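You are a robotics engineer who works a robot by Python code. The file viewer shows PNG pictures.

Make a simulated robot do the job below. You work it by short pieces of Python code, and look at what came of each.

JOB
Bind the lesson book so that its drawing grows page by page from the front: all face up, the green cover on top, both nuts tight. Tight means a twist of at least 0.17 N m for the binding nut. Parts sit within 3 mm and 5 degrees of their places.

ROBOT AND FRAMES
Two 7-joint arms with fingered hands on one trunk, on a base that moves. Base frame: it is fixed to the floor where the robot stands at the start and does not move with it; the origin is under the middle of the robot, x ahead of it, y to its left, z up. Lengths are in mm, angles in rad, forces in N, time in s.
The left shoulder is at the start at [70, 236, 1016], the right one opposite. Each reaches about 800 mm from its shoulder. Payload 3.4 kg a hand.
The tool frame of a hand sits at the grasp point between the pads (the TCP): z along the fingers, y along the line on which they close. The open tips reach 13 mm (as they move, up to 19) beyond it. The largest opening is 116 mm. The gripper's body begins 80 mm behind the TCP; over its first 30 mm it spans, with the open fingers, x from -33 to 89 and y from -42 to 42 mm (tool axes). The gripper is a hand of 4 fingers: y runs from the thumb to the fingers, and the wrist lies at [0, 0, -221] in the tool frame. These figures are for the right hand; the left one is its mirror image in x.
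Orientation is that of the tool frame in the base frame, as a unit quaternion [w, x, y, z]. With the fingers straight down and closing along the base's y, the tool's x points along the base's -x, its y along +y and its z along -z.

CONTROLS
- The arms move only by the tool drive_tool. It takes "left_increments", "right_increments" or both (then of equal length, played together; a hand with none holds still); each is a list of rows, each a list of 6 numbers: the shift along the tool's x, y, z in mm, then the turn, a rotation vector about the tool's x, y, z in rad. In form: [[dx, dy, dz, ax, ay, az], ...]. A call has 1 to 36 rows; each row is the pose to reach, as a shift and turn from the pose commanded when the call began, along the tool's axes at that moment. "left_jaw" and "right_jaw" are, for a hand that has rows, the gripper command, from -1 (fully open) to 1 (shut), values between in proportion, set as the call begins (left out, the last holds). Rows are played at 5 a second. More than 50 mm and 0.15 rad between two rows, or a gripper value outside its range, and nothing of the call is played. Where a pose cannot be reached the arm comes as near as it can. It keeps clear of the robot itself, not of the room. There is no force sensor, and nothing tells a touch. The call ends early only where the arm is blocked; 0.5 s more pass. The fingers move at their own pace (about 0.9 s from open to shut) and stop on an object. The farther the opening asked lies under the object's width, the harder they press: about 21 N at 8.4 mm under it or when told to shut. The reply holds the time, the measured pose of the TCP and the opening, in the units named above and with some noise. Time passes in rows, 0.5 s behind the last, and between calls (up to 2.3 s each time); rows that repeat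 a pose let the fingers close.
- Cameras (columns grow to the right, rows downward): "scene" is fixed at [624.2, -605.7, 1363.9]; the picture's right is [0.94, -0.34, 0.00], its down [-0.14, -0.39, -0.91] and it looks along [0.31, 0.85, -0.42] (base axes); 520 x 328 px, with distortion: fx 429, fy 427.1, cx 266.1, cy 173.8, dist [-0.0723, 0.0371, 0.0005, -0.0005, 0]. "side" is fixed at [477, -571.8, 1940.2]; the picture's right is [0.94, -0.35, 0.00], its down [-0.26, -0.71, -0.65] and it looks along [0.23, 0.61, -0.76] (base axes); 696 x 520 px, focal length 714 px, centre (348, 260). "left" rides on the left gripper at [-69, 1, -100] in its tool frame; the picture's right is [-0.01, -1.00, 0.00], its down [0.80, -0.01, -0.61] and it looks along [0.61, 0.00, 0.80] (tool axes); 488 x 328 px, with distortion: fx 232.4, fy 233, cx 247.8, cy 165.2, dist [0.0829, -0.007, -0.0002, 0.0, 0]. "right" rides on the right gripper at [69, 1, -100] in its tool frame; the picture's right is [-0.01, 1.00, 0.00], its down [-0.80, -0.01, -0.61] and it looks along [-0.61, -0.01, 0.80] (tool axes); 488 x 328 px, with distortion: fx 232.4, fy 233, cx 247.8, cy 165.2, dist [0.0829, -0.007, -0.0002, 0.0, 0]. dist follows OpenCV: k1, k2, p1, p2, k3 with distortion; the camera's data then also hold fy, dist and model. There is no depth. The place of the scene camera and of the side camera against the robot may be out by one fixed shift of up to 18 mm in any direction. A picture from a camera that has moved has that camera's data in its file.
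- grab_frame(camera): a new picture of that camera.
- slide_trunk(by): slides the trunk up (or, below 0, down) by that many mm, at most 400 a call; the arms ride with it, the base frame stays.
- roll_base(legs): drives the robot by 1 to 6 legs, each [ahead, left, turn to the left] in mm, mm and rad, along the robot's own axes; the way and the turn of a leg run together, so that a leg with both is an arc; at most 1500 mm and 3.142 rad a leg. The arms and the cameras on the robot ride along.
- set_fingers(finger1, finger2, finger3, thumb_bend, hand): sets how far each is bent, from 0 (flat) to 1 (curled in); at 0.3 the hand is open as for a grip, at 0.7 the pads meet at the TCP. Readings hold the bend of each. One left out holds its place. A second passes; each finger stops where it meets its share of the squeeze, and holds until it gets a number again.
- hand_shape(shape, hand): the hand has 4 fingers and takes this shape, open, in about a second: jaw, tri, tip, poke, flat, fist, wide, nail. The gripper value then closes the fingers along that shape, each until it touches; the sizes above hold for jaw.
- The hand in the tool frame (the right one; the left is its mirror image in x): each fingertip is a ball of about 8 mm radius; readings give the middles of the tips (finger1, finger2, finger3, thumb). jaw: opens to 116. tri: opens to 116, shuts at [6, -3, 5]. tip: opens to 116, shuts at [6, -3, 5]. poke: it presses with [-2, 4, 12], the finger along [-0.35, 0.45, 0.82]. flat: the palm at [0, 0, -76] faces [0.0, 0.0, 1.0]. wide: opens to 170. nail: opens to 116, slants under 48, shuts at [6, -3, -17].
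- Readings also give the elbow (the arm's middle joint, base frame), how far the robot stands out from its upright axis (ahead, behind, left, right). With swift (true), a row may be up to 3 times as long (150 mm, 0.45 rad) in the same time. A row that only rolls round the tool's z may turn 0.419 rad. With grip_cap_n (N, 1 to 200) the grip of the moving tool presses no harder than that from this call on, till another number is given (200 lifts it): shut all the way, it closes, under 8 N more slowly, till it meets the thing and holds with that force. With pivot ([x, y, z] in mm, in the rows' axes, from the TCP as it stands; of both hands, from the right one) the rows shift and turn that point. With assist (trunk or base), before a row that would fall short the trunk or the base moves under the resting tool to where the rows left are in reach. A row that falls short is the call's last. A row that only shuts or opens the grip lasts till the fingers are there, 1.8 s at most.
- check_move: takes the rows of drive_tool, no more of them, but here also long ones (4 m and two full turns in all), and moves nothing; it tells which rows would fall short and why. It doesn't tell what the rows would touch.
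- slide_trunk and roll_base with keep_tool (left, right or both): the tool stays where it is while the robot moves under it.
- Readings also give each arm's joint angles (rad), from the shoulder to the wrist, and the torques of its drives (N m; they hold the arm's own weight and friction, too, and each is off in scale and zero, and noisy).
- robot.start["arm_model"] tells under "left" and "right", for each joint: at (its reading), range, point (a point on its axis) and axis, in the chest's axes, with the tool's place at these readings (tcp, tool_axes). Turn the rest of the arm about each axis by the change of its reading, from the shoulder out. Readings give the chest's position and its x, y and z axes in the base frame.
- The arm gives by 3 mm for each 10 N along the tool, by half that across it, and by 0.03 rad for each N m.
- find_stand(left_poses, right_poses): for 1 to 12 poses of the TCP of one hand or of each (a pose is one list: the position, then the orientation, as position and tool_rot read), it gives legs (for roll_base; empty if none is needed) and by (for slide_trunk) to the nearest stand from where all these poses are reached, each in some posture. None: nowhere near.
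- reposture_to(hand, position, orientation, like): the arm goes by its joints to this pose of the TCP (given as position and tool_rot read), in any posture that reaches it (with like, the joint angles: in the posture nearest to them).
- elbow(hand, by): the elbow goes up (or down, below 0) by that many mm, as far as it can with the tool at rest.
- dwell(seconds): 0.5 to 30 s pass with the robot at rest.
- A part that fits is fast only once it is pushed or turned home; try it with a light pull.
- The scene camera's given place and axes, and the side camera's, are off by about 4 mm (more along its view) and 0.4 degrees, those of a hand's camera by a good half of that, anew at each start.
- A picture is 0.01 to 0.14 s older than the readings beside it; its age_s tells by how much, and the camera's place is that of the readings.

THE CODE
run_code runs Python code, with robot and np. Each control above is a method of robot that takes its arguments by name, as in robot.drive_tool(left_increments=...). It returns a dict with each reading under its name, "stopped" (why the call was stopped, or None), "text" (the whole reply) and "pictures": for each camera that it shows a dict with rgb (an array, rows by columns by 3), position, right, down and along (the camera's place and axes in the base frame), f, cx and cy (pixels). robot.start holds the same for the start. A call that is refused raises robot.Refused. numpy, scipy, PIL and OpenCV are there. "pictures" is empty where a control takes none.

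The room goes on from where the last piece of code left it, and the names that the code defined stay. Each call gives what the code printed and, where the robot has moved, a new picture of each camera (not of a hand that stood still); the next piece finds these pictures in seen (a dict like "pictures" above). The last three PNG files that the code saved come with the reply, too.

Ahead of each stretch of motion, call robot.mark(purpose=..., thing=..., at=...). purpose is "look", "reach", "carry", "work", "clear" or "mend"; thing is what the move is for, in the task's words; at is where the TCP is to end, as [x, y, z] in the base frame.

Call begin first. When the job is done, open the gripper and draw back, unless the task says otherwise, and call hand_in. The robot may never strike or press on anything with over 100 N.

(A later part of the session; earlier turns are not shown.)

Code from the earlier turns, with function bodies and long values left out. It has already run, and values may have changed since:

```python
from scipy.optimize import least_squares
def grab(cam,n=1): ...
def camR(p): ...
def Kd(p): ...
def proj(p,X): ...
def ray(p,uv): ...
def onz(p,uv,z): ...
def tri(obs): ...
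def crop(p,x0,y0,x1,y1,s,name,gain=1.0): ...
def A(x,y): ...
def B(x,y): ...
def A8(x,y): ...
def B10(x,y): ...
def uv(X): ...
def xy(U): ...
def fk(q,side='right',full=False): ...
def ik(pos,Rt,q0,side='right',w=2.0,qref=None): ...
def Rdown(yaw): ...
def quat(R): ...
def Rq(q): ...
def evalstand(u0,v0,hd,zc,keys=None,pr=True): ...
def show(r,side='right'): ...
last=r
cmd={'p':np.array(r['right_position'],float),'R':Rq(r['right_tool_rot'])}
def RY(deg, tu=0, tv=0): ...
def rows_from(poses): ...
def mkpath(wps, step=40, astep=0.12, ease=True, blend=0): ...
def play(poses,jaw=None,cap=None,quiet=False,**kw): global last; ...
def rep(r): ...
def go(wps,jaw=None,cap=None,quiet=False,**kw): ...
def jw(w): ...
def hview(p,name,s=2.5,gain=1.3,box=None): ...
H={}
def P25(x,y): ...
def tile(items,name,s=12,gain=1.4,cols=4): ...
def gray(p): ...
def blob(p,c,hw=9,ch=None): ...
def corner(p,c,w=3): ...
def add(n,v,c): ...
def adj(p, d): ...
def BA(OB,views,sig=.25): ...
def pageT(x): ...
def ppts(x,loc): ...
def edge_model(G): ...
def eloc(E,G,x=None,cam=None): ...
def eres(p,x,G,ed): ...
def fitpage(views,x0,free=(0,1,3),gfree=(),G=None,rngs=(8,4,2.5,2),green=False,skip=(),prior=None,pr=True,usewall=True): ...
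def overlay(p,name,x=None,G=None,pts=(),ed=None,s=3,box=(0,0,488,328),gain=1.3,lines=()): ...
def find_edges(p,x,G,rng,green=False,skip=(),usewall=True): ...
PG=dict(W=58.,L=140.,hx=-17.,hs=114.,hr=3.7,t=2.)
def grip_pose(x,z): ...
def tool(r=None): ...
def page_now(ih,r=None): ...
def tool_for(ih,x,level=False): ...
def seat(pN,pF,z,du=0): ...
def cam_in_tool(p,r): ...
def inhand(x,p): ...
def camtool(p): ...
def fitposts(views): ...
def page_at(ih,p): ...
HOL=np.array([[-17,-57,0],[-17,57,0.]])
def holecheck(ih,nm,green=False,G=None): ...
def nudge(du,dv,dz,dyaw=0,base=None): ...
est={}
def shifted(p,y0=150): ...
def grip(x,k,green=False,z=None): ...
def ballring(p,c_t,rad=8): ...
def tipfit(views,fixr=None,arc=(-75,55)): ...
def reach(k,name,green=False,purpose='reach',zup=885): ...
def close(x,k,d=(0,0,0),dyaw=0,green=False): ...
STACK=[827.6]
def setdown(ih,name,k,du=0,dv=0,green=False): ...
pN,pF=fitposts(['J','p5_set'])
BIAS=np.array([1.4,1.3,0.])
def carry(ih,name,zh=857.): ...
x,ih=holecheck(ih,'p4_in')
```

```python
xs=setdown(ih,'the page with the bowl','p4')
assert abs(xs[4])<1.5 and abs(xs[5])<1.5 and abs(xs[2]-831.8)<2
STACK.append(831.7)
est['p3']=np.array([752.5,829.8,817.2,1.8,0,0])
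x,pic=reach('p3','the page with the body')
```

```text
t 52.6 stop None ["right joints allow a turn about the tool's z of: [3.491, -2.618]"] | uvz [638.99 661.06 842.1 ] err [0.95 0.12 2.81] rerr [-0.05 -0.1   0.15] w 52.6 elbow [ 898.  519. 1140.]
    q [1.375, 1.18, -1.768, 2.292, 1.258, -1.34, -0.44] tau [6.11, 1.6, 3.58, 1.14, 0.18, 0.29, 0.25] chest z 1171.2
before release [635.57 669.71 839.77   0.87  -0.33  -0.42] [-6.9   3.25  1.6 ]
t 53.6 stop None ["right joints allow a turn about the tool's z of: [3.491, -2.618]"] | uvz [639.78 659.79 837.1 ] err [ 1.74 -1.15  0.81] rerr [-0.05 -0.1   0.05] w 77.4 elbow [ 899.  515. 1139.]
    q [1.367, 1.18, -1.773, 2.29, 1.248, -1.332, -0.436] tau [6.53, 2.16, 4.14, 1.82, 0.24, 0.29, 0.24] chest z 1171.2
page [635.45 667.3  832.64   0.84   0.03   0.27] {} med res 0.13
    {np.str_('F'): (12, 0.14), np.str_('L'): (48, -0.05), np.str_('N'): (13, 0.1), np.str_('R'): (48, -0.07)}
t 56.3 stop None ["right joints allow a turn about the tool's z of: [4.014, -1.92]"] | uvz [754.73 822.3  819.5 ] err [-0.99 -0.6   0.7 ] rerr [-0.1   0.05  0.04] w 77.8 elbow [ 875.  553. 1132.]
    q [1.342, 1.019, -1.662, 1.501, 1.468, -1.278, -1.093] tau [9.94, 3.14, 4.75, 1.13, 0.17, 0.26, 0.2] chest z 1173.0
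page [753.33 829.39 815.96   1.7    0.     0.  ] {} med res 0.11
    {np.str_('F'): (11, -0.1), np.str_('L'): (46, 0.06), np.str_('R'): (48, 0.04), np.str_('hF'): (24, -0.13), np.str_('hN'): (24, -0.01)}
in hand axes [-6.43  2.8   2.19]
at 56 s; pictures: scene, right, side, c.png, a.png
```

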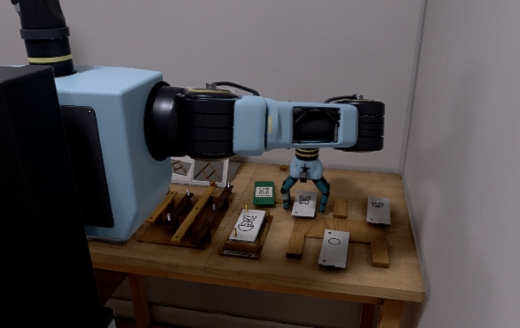

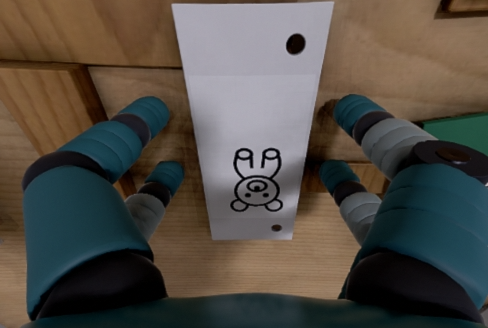

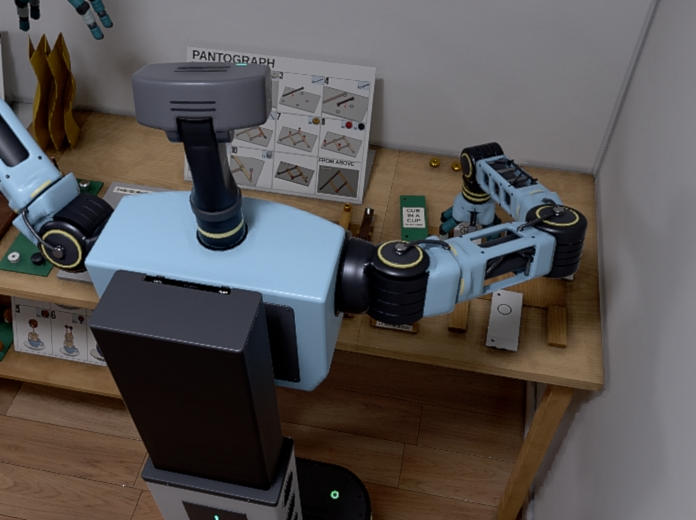

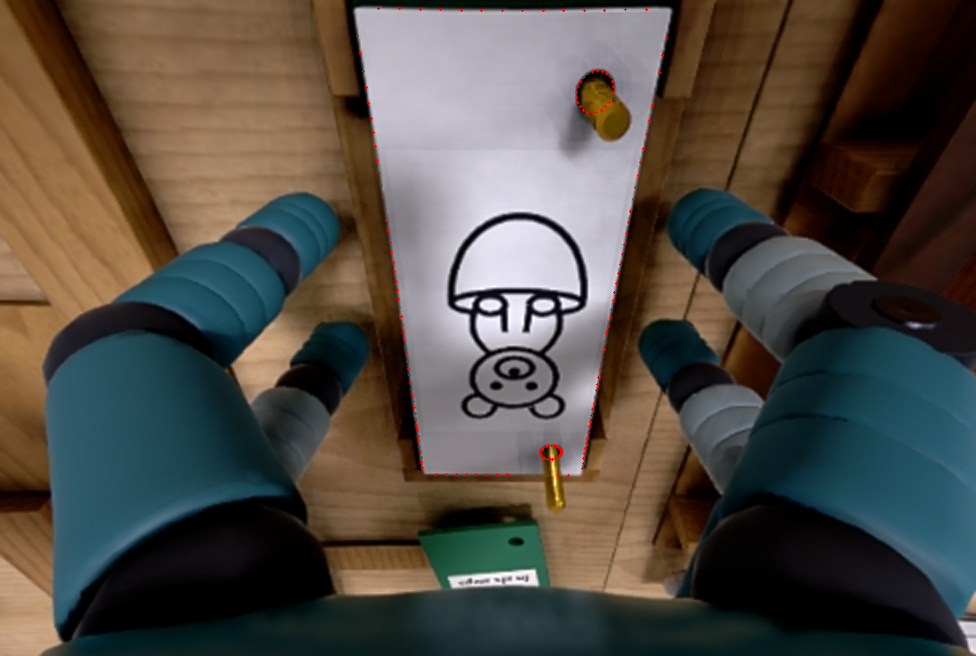

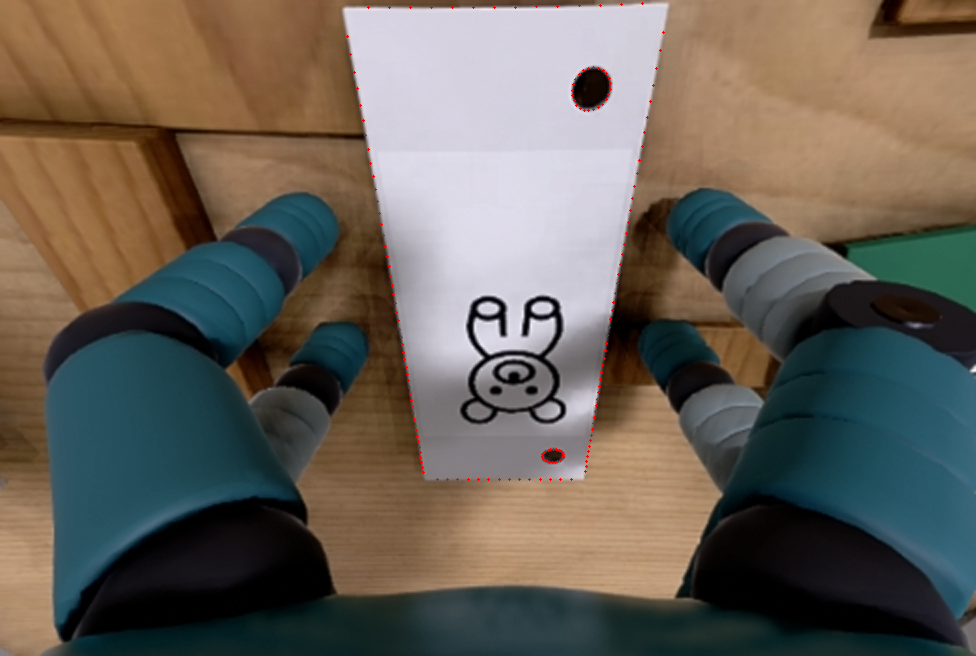

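```python
ih,x=close(x,'p3',(0,0,-.3))
assert abs(x[4])<1.5 and abs(x[5])<1.5 and -.5<ih[0][2]<3.0 and last['right_width']>50
BIAS=np.array([1.4,1.2,0.])
r=carry(ih,'the page with the body onto the posts')
x,ih=holecheck(ih,'p3_hover')
```

```text
t 58.1 stop None ["right joints allow a turn about the tool's z of: [4.014, -1.92]"] | uvz [755.15 822.2  820.3 ] err [-0.57 -0.7   1.8 ] rerr [-0.1   0.05 -0.05] w 52.0 elbow [ 875.  553. 1132.]
    q [1.342, 1.016, -1.66, 1.496, 1.468, -1.278, -1.094] tau [10.01, 2.84, 4.9, 0.58, 0.2, 0.26, 0.23] chest z 1173.0
page [751.79 829.8  817.97   0.53  -0.18   0.24] {} med res 0.10
    {np.str_('F'): (10, 0.14), np.str_('L'): (34, 0.01), np.str_('R'): (34, -0.01), np.str_('hF'): (24, -0.12), np.str_('hN'): (24, -0.06)}
in hand [-5.7   4.08  1.14] [[19.4, 36.9, 3.0], [-18.5, 35.9, 4.3], [-19.4, -33.2, 5.1], [19.1, -31.5, 3.4]]
t 61.3 stop None ["right joints allow a turn about the tool's z of: [3.491, -2.443]"] | uvz [641.04 662.11 858.9 ] err [1.98 0.85 0.76] rerr [-0.1   0.05  0.05] w 51.9 elbow [ 896.  514. 1147.]
    q [1.401, 1.201, -1.733, 2.314, 1.304, -1.377, -0.45] tau [6.3, 1.87, 4.09, 1.19, 0.2, 0.24, 0.18] chest z 1172.3
page [636.32 667.85 857.01   0.62  -0.29  -0.08] inhand [-5.81  4.16  1.16] 
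 hole-post by cam pose [[0.13, -0.18, 3.49], [0.09, -0.18, 2.9]] 
 by tcp [[0.55, -0.26, 4.21], [0.42, -0.26, 3.62]]
 px per mm u [-45.16  -0.36] v [-7.9  51.73]
 px per mm u [-41.    -0.73] v [-3.77 26.55]
at 61 s; pictures: scene, right, side, a.png, b.png
```

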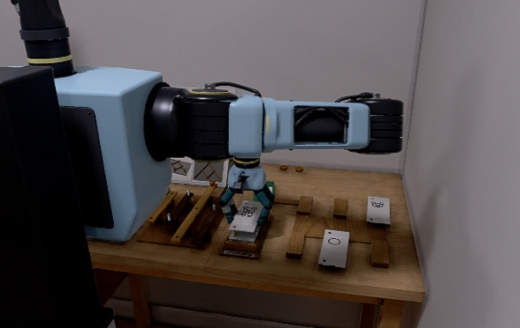

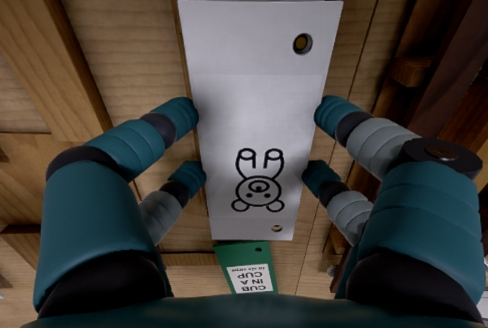

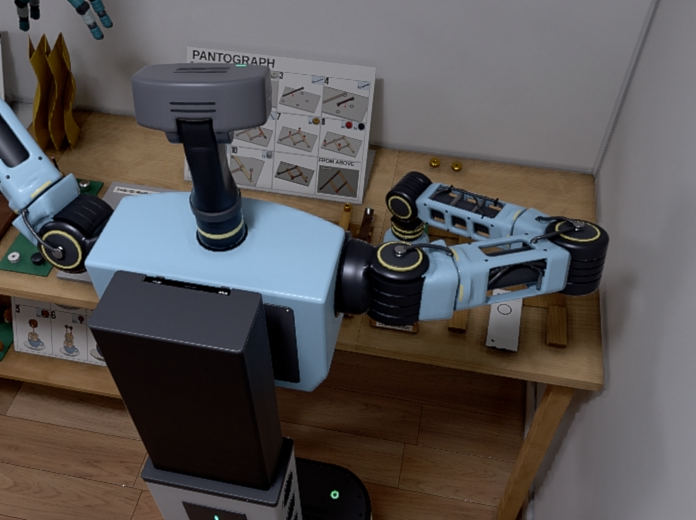

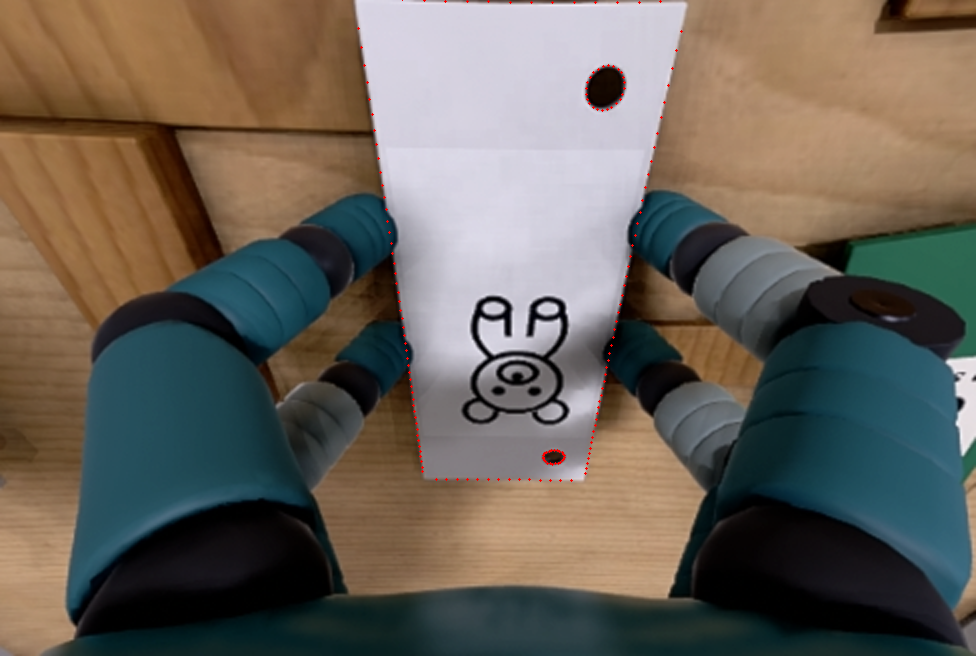

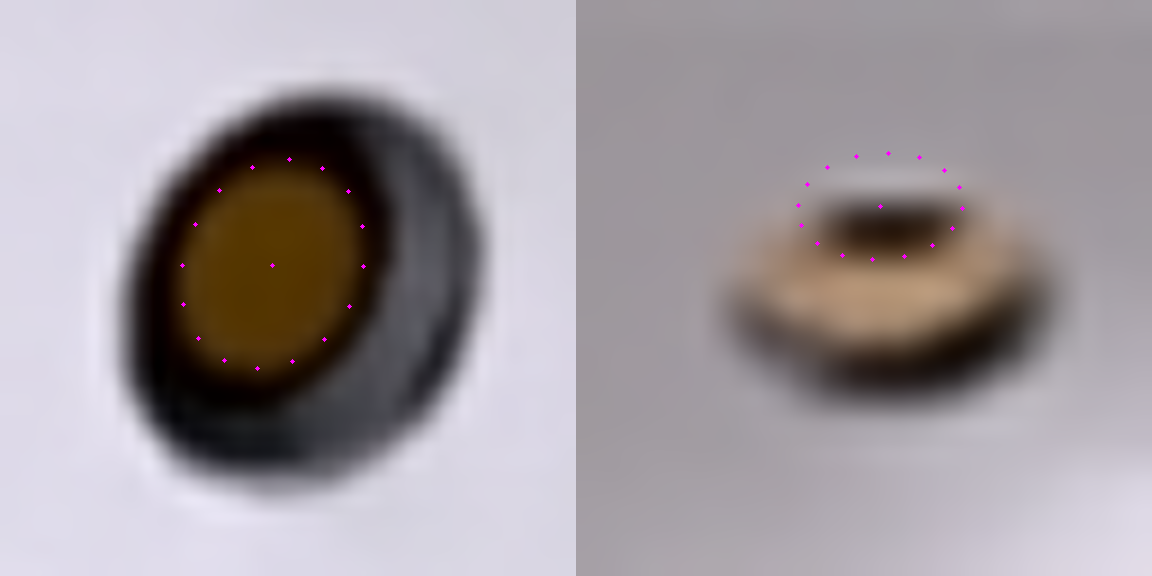

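```python
def setdown(ih,name,k,du=0,dv=0,dyaw=0,green=False,gap=8.0,w=78):
    zt=STACK[-1]+gap;dz=tool_for(ih,seat(pN,pF,zt))[0][2]-uv(cmd['p'])[2]
    zs=[-.8,-3,-6.5]; n=int(np.ceil((-6.5-dz)/6)); zs+=list(np.linspace(-6.5,dz,n+1)[1:])
    r=play([nudge(du,dv,z,dyaw) for z in zs])
    pic=grab('right',4);H[k+'_low']=pic;x,_,_=fitpage([pic],page_at(ih,pic),free=(0,1,2,3,4,5),rngs=(6,4,2.5,2),green=green,skip=('hN','hF'),pr=False);i2=inhand(x,pic);print('before release',x,i2[0])
    overlay(pic,'c.png',x,s=2)
    assert np.linalg.norm(i2[0]-ih[0])<2.5 and abs(x[4])<2 and abs(x[5])<2 and r['right_width']>48
    robot.mark(purpose='clear',thing=name,at=[float(a) for a in nudge(0,0,-3)[0]])
    r=play([nudge(0,0,-1.5),nudge(0,0,-3)],jaw=jw(w))
    pic=grab('right',8);H[k+'_set']=pic
    x,_,ed=fitpage([pic],seat(pN,pF,STACK[-1]+2),free=(0,1,2,3,4,5),rngs=(5,3,2),skip=('hN','hF'),green=green)
    overlay(pic,'c.png',x,s=2);return x
xs=setdown(ih,'the page with the body','p3')
STACK.append(833.8)
p=H['p4_pre']
print([uv(onz(p,np.array(q)/2-.5,803)[0]) for q in [(22,10),(150,245),(0,40),(125,262)]])
hview(p,'a.png',s=6,box=(0,0,130,170),gain=1.8)
```

```text
t 63.0 stop None ["right joints allow a turn about the tool's z of: [3.491, -2.618]"] | uvz [639.46 661.24 841.6 ] err [ 0.4  -0.01  0.74] rerr [ 0.1  -0.05  0.05] w 51.9 elbow [ 898.  517. 1140.]
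    q [1.361, 1.185, -1.756, 2.286, 1.255, -1.34, -0.449] tau [6.69, 2.62, 3.9, 1.92, 0.15, 0.15, 0.27] chest z 1172.3
before release [636.35 667.31 839.06   0.6   -0.26  -0.04] [-5.82  4.14  1.1 ]
t 64.0 stop None ["right joints allow a turn about the tool's z of: [3.491, -2.618]"] | uvz [638.14 661.47 837.2 ] err [-0.93  0.22 -0.66] rerr [-0.05 -0.1  -0.05] w 77.2 elbow [ 898.  517. 1138.]
    q [1.354, 1.18, -1.759, 2.285, 1.248, -1.335, -0.443] tau [6.97, 2.32, 4.1, 1.38, 0.21, 0.22, 0.18] chest z 1172.3
page [635.39 666.78 836.18   0.67  -0.04  -0.98] {} med res 0.08
    {np.str_('F'): (11, 0.01), np.str_('L'): (48, -0.01), np.str_('R'): (48, 0.02)}
[array([1030.49,  579.59,  803.  ]), array([1030.52,  629.03,  803.  ]), array([1037.7 ,  584.69,  803.  ]), array([1039.11,  634.21,  803.  ])]
at 64 s; pictures: scene, right, side, c.png, a.png
```

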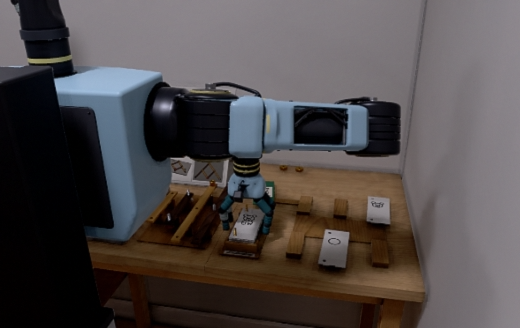

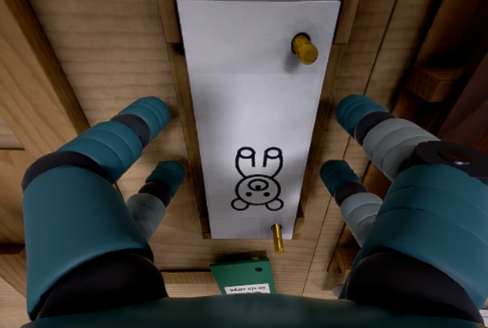

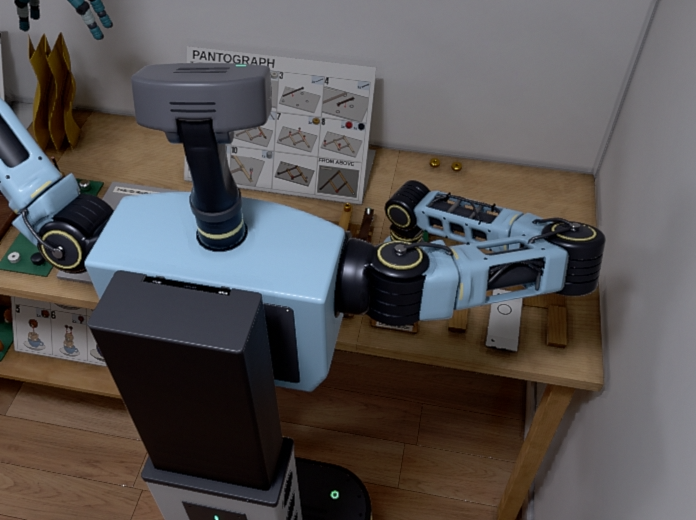

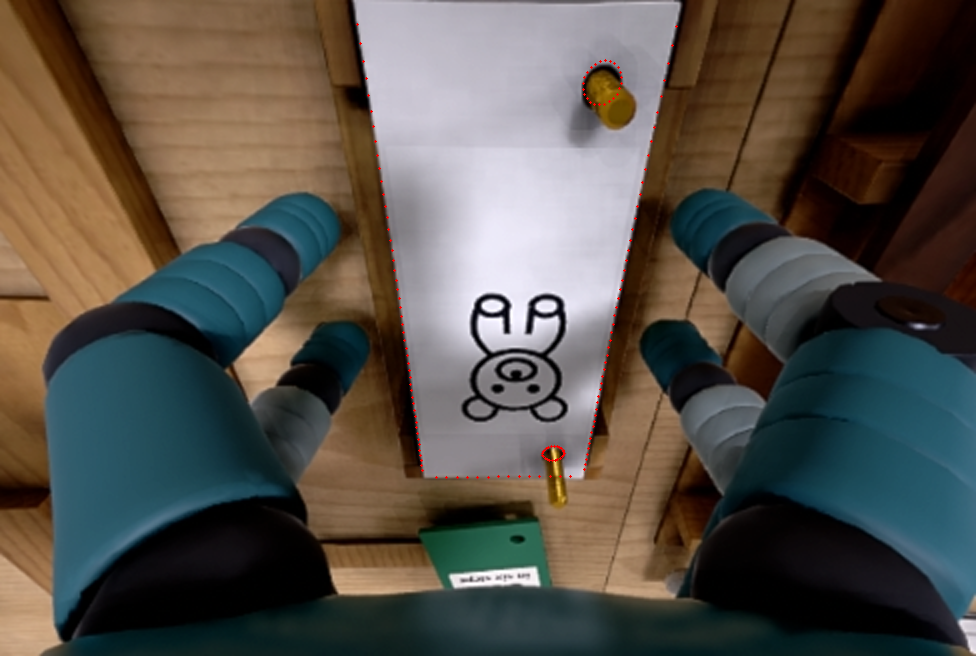

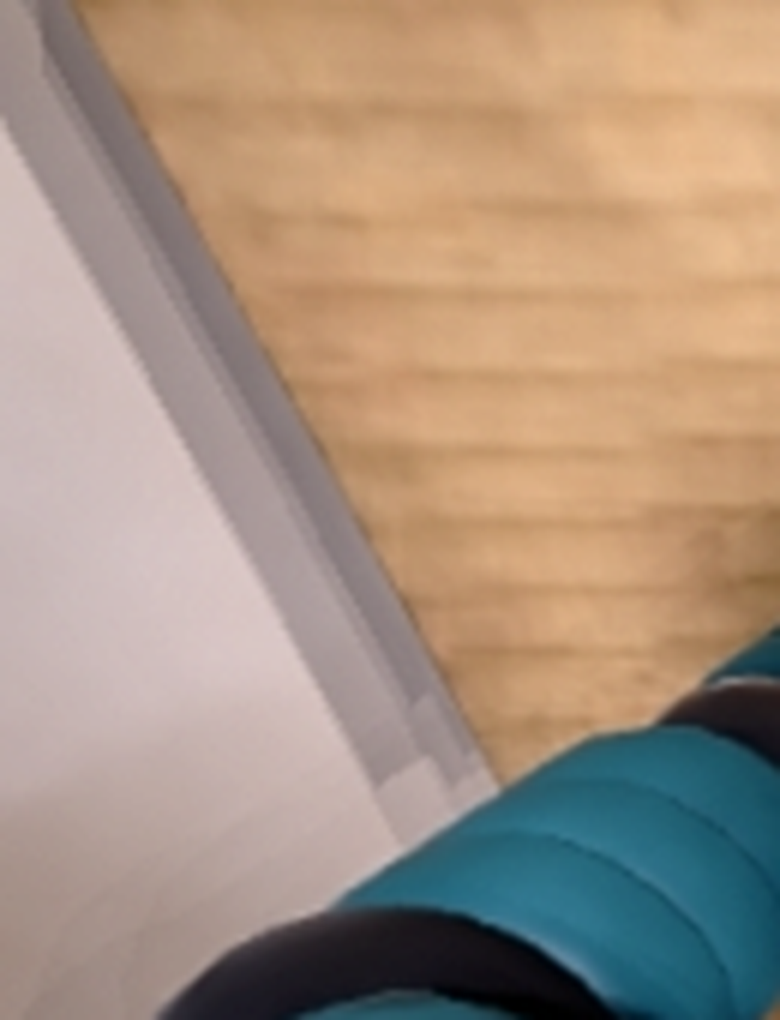

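```python
tile([(H[v],proj(H[v],xy(q))[0],14) for v in ('p4_set','p3_set') for q in (pN,pF)],'b.png',s=11,gain=1.6)
sc=grab('scene',10);crop(sc,215,200,285,265,14,'a.png',1.8)
pic=grab('right',8);H['p3_set2']=pic;xs,_,ed=fitpage([pic],xs,free=(0,1,2,3,4,5),rngs=(3,2),skip=('hN','hF'))
overlay(pic,'c.png',xs,ed=ed[0],s=5,box=(150,0,360,260))
```

```text
tile origin 291 48 scale 11.0
tile origin 262 240 scale 11.0
tile origin 293 42 scale 11.0
tile origin 263 237 scale 11.0
page [635.38 666.78 836.18   0.67  -0.04  -0.99] {} med res 0.08
    {np.str_('F'): (11, 0.01), np.str_('L'): (48, -0.01), np.str_('R'): (48, 0.02)}
at 64 s; pictures: b.png, a.png, c.png
```

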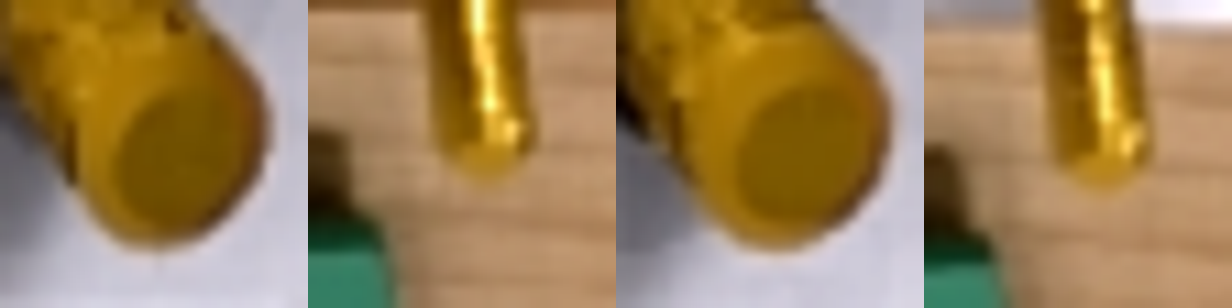

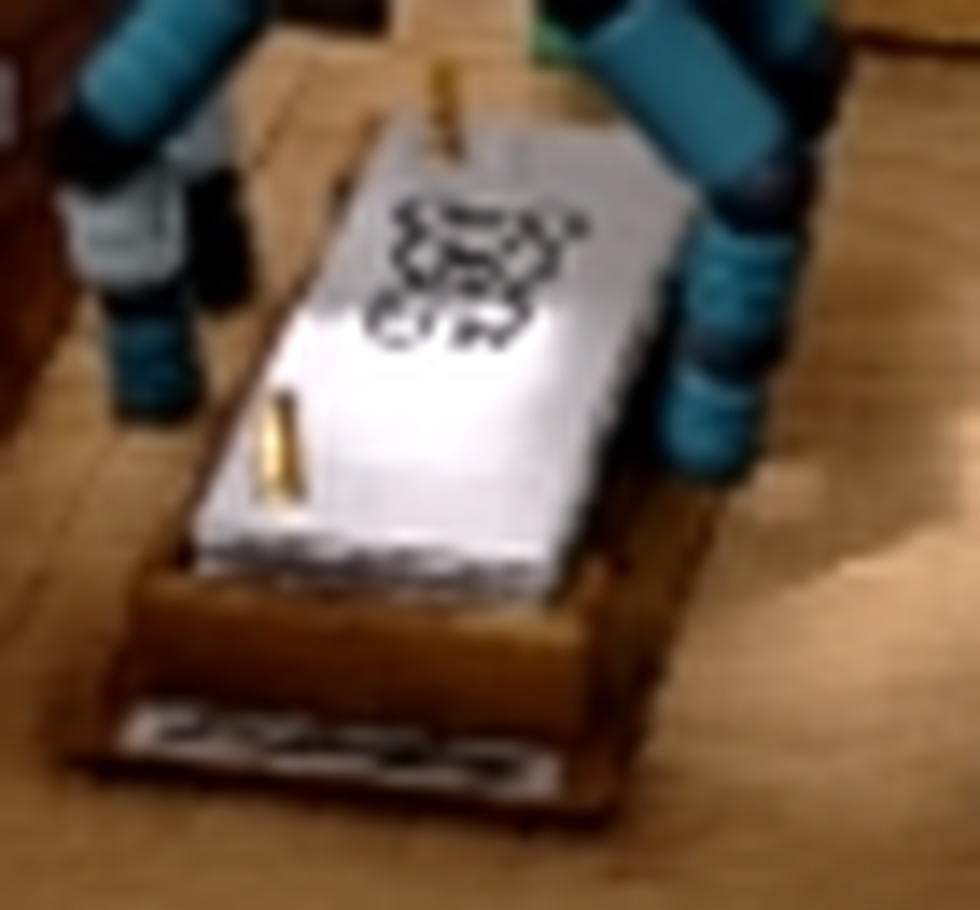

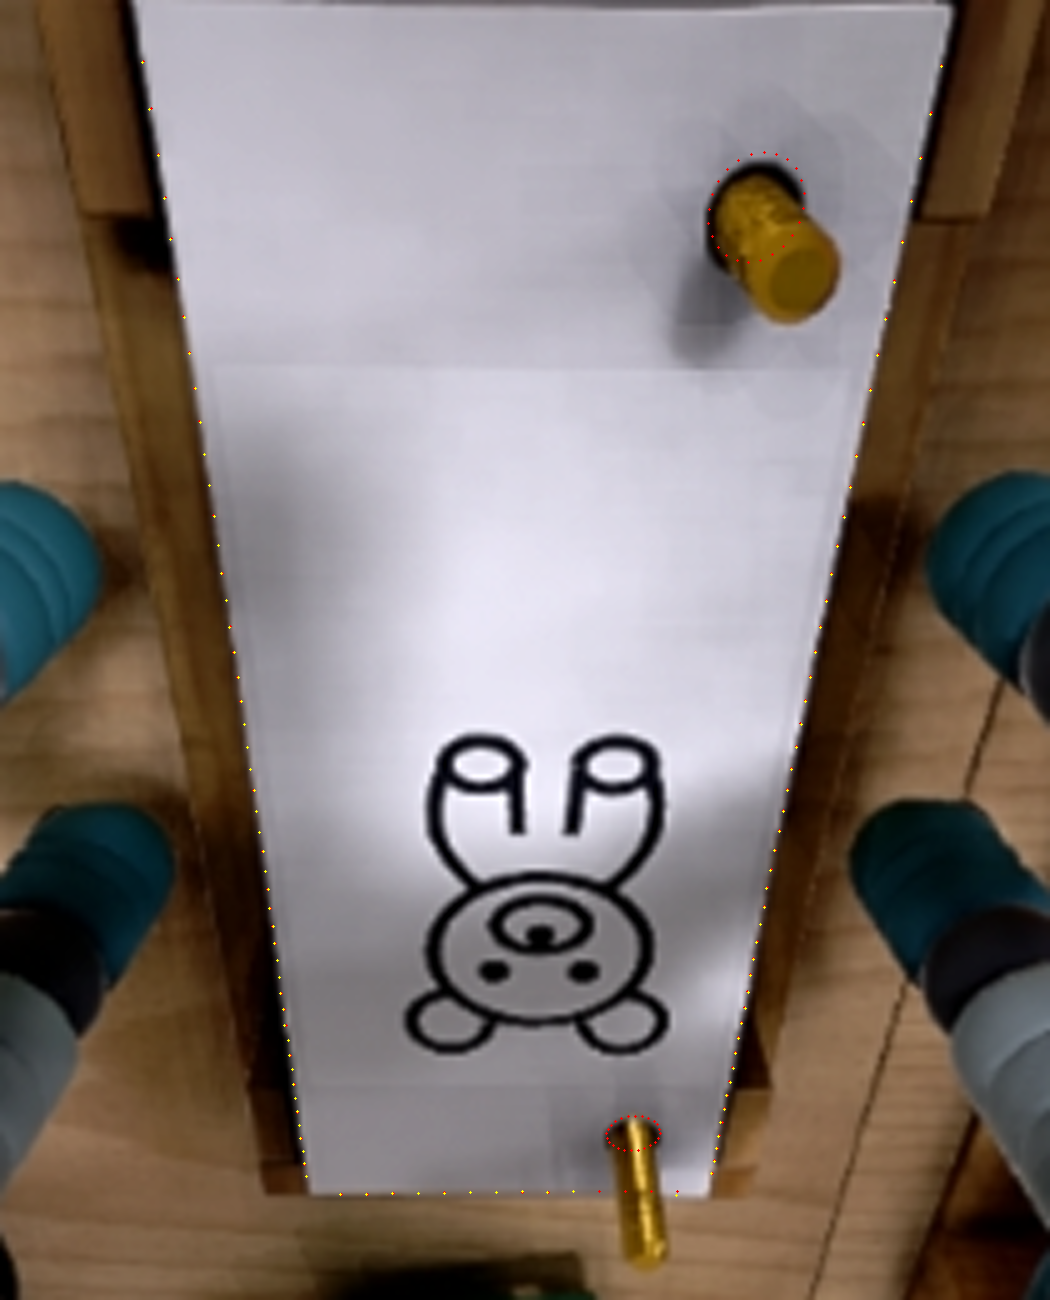

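```python
add('postN_top','p4_set',(291+179/11-.5,48+157/11-.5));add('postF_top','p4_set',(262+(483-308)/11-.5,240+162/11-.5))
add('postN_top','p3_set',(293+(802-616)/11-.5,42+155/11-.5));add('postF_top','p3_set',(263+(1102-924)/11-.5,237+168/11-.5))
def stackfit(v,z0,green=False):
    p=H[v];x=seat(pN,pF,z0);G=dict(PG)
    for rng in (5,3,2,2):
        ed=[e for e in find_edges(p,x,G,rng,green,('hF',),False) if e[0][0]!='hN' or np.sin(e[0][1]+np.radians(-35))<-.1]
        ed+=[e for e in find_edges(p,x,G,rng,green,('L','R','F','hN','hF'),False) if 0]
        s=least_squares(lambda z:eres(p,z,G,ed)*np.array([2 if e[0][0]=='hN' else 1 for e in ed]),x,loss='cauchy',f_scale=max(.3,rng/5));x=s.x
    N,F=fitposts([v]);print(v,x,'below tips %.2f'%(N[2]-x[2]),'hole-post',(uv(ppts(x,HOL))-[N,F]).round(2).tolist(),sum(e[0][0]=='hN' for e in ed));return x
for v,z in (('J',828),('p5_set',830),('p4_set',832.5),('p3_set',835)): x=stackfit(v,z)
overlay(H['p3_set'],'c.png',x,s=5,box=(150,0,360,260))
```

```text
['J'] [619.28 667.46 853.94   0.62] 5.121750084756845e-25 [619.9  610.47 853.94] [618.67 724.46 853.94]
J [636.25 666.92 828.01   1.01   0.13  -0.1 ] below tips 25.93 hole-post [[0.36, -0.84, -26.09], [-0.42, -0.85, -25.83]] 11
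['p5_set'] [619.15 668.22 853.65   0.59] 4.288224583447113e-22 [619.73 611.23 853.65] [618.56 725.22 853.65]
p5_set [636.73 668.33 829.98   0.69   0.07  -0.16] below tips 23.67 hole-post [[0.68, -0.09, -23.78], [0.48, -0.1, -23.65]] 11
['p4_set'] [618.65 667.84 853.92   0.65] 9.475203311835581e-26 [619.29 610.84 853.92] [618.   724.83 853.92]
p4_set [635.49 667.17 832.69   0.81   0.08   0.43] below tips 21.23 hole-post [[0.01, -0.91, -21.18], [-0.31, -0.91, -21.02]] 11
['p3_set'] [618.62 667.55 854.56   0.65] 3.4473185782153444e-25 [619.27 610.56 854.56] [617.97 724.55 854.56]
p3_set [635.53 667.34 836.07   0.68  -0.11   0.06] below tips 18.49 hole-post [[-0.06, -0.41, -18.36], [-0.12, -0.41, -18.58]] 11
at 64 s; pictures: c.png
```

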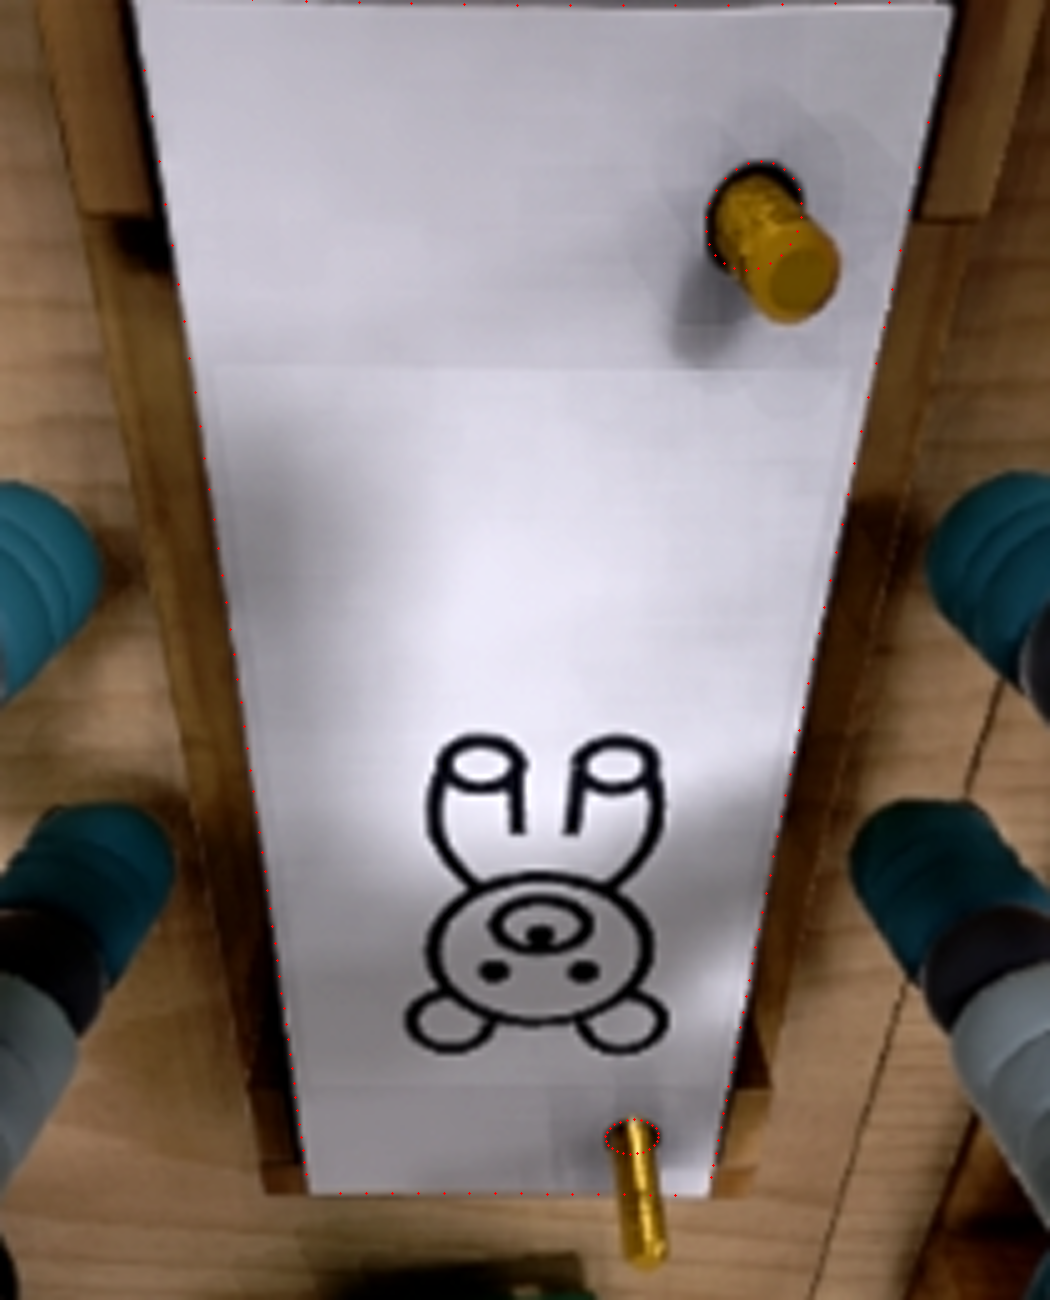

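```python
PG['t']=2.45;STACK[-1]=835.3
pN=np.array([619.55,610.75,854.0]);pF=np.array([618.3,724.75,854.0])
est['p2']=np.array([946.5,831.5,817.2,-2.1,0,0])
x,pic=reach('p2','the page with the face')
```

```text
t 67.5 stop None ["right joints allow a turn about the tool's z of: [4.712, -1.222]"] | uvz [950.92 823.67 820.2 ] err [ 1.68 -0.73  1.4 ] rerr [ 0.06  0.1  -0.11] w 77.2 elbow [ 883.  536. 1130.]
    q [1.319, 1.086, -1.637, 0.948, 1.649, -1.264, -1.674] tau [9.56, 3.61, 3.63, -0.12, 0.06, 0.28, 0.2] chest z 1171.0
page [947.32 831.9  816.72  -2.11   0.     0.  ] {} med res 0.11
    {np.str_('F'): (11, 0.09), np.str_('L'): (45, 0.01), np.str_('N'): (11, 0.18), np.str_('R'): (48, -0.01), np.str_('hF'): (24, -0.17), np.str_('hN'): (24, 0.02)}
in hand axes [-6.9   4.63  1.72]
at 68 s; pictures: scene, right, side, a.png
```

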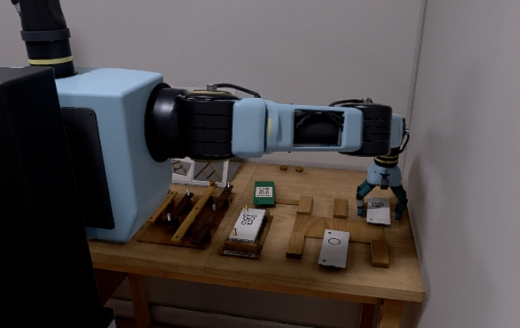

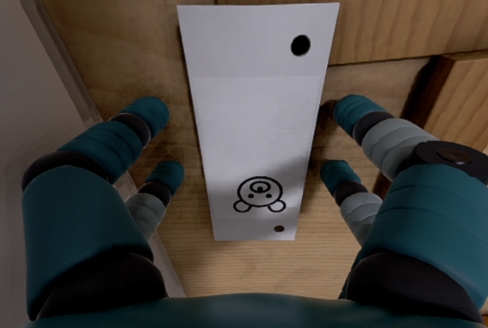

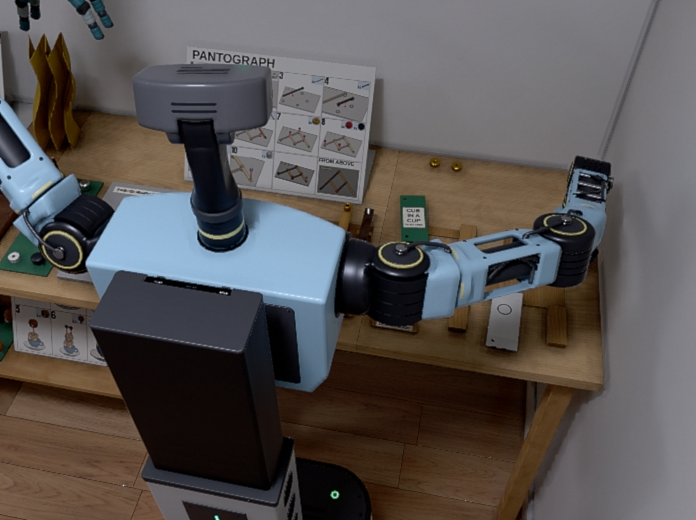

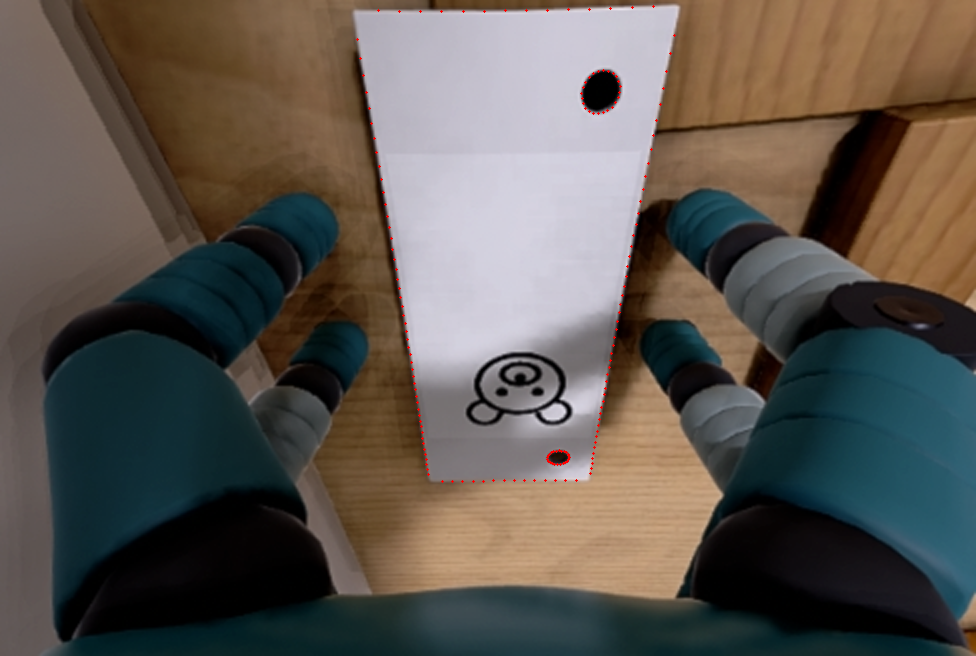

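```python
ih,x=close(x,'p2',(-.8,0,0))
assert abs(x[4])<1.5 and abs(x[5])<1.5 and -.5<ih[0][2]<3.0 and last['right_width']>50
BIAS=np.array([1.2,1.0,0.])
r=carry(ih,'the page with the face onto the posts',zh=858)
x,ih=holecheck(ih,'p2_hover')
```

```text
t 69.4 stop None ["right joints allow a turn about the tool's z of: [4.538, -1.222]"] | uvz [949.67 824.54 819.6 ] err [1.22 0.14 0.8 ] rerr [ 0.1  -0.06 -0.11] w 52.6 elbow [ 884.  538. 1132.]
    q [1.319, 1.089, -1.639, 0.958, 1.646, -1.264, -1.667] tau [9.83, 3.26, 4.12, -0.34, 0.23, 0.23, 0.25] chest z 1171.0
page [948.03 832.35 818.55  -2.96   0.03   0.26] {} med res 0.12
    {np.str_('F'): (11, -0.0), np.str_('L'): (39, 0.03), np.str_('N'): (14, 0.31), np.str_('R'): (32, 0.01), np.str_('hF'): (24, -0.08), np.str_('hN'): (24, 0.06)}
in hand [-7.3   3.45  0.96] [[18.5, 36.5, 4.1], [-19.9, 34.7, 3.4], [-18.9, -34.3, 5.2], [19.0, -33.3, 4.5]]
t 73.5 stop None ["right joints allow a turn about the tool's z of: [3.491, -2.443]"] | uvz [638.95 660.92 860.1 ] err [0.59 1.19 1.14] rerr [-0.09  0.31 -0.29] w 52.5 elbow [ 901.  512. 1144.]
    q [1.421, 1.203, -1.744, 2.321, 1.314, -1.379, -0.438] tau [6.22, 1.69, 3.91, 1.14, 0.2, 0.34, 0.31] chest z 1169.4
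page [635.32 668.23 858.72   0.44   0.09  -0.24] inhand [-7.49  3.59  1.06] 
 hole-post by cam pose [[-0.79, 0.35, 4.56], [-0.41, 0.35, 4.74]] 
 by tcp [[-1.03, 0.49, 4.94], [-0.41, 0.48, 5.13]]
 px per mm u [-44.13  -0.  ] v [-6.94 50.  ]
 px per mm u [-40.5   -0.47] v [-3.33 26.23]
at 73 s; pictures: scene, right, side, a.png, b.png
```

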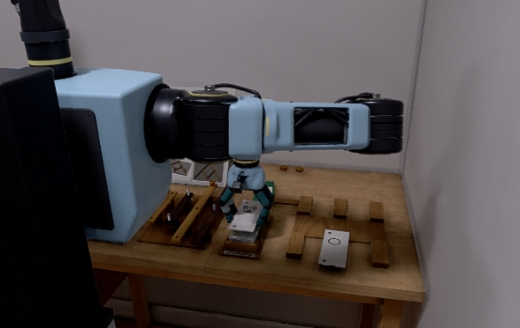

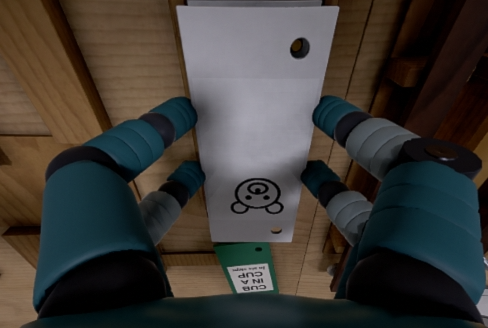

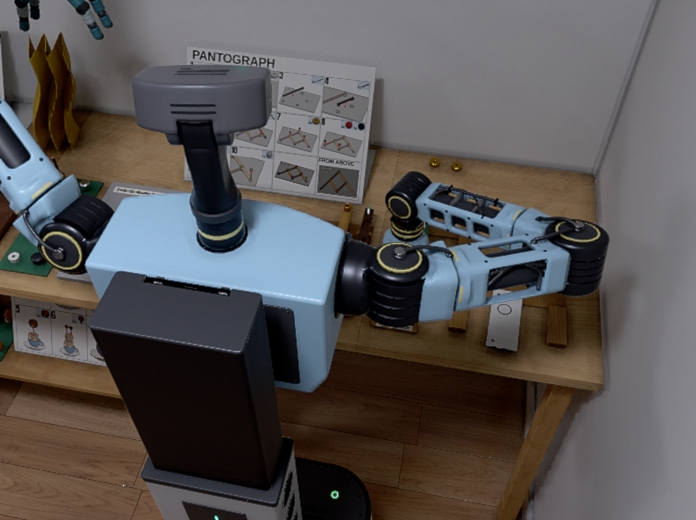

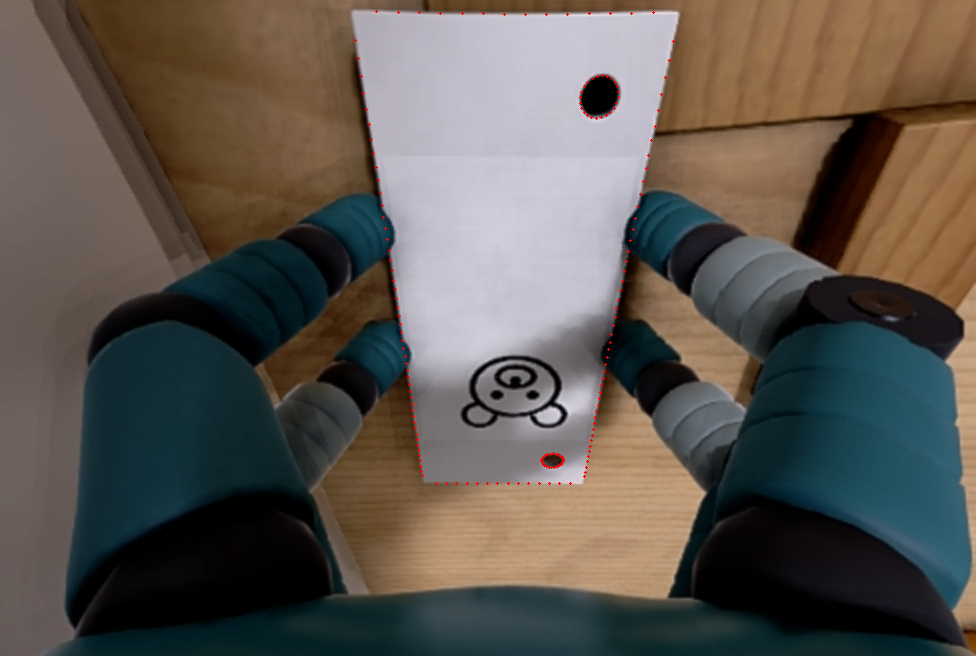

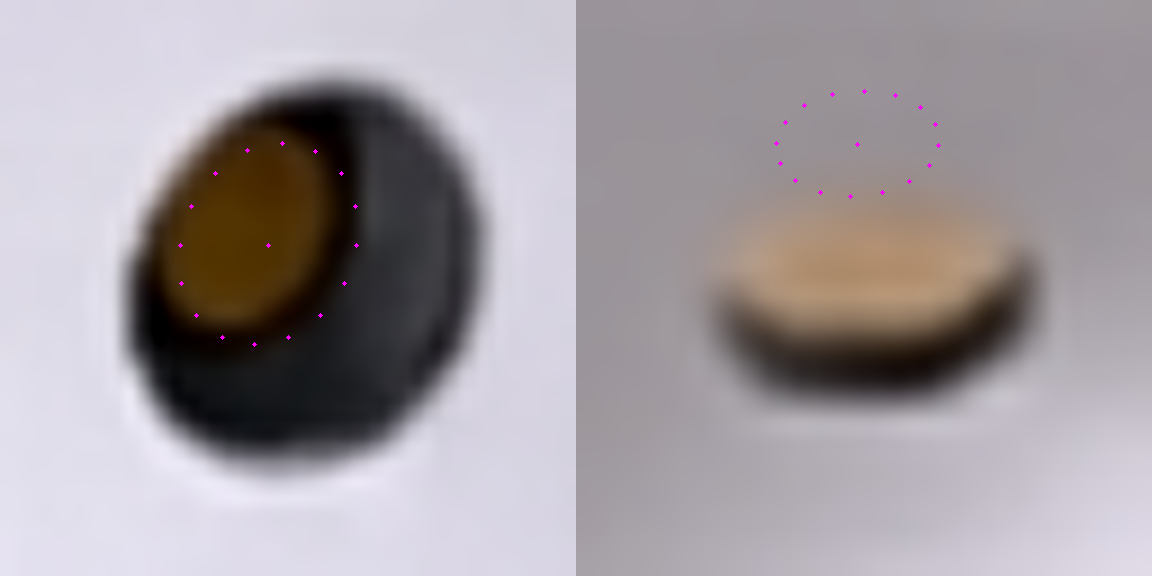

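```python
xs=setdown(ih,'the page with the face','p2',du=.2,dv=-.1,gap=7.5)
assert abs(xs[4])<1.5 and abs(xs[5])<1.5 and abs(xs[2]-837.8)<2
STACK.append(837.8)
est['p1']=np.array([843.8,634.5,817.2,-1.8,0,0])
x,pic=reach('p1','the page with the circle')
```

```text
t 75.0 stop None ["right joints allow a turn about the tool's z of: [3.491, -2.618]"] | uvz [640.54 660.27 844.8 ] err [1.98 0.64 0.94] rerr [-0.09  0.31 -0.19] w 52.4 elbow [ 898.  514. 1140.]
    q [1.388, 1.194, -1.761, 2.302, 1.274, -1.347, -0.438] tau [6.56, 2.15, 3.8, 1.98, 0.22, 0.2, 0.23] chest z 1169.4
before release [635.69 668.34 845.04   0.52   1.27   0.96] [-7.49  3.57  0.46]
t 76.0 stop None ["right joints allow a turn about the tool's z of: [3.491, -2.618]"] | uvz [640.14 660.72 841.1 ] err [1.57 1.09 0.24] rerr [-0.09  0.31 -0.29] w 76.9 elbow [ 898.  519. 1140.]
    q [1.379, 1.189, -1.765, 2.295, 1.265, -1.34, -0.438] tau [6.25, 2.19, 3.68, 1.67, 0.26, 0.21, 0.2] chest z 1169.4
page [635.36 669.12 836.94   0.44  -0.08   0.06] {} med res 0.09
    {np.str_('F'): (13, 0.04), np.str_('L'): (48, -0.04), np.str_('N'): (13, 0.08), np.str_('R'): (48, -0.01)}
t 78.7 stop None ["right joints allow a turn about the tool's z of: [4.014, -1.745]"] | uvz [848.67 628.18 818.3 ] err [ 2.09  0.77 -0.5 ] rerr [0.06 0.1  0.11] w 77.0 elbow [ 929.  361. 1168.]
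    q [1.309, 1.777, -1.778, 2.129, 1.358, -1.145, -1.147] tau [2.35, 2.98, 4.17, 0.88, 0.12, 0.35, 0.2] chest z 1167.5
page [845.45 632.85 818.01  -1.9    0.     0.  ] {} med res 0.08
    {np.str_('F'): (14, -0.04), np.str_('L'): (48, -0.01), np.str_('R'): (48, 0.01), np.str_('hF'): (23, -0.1), np.str_('hN'): (24, -0.05)}
in hand axes [-5.44  4.23  0.82]
at 79 s; pictures: scene, right, side, c.png, a.png
```

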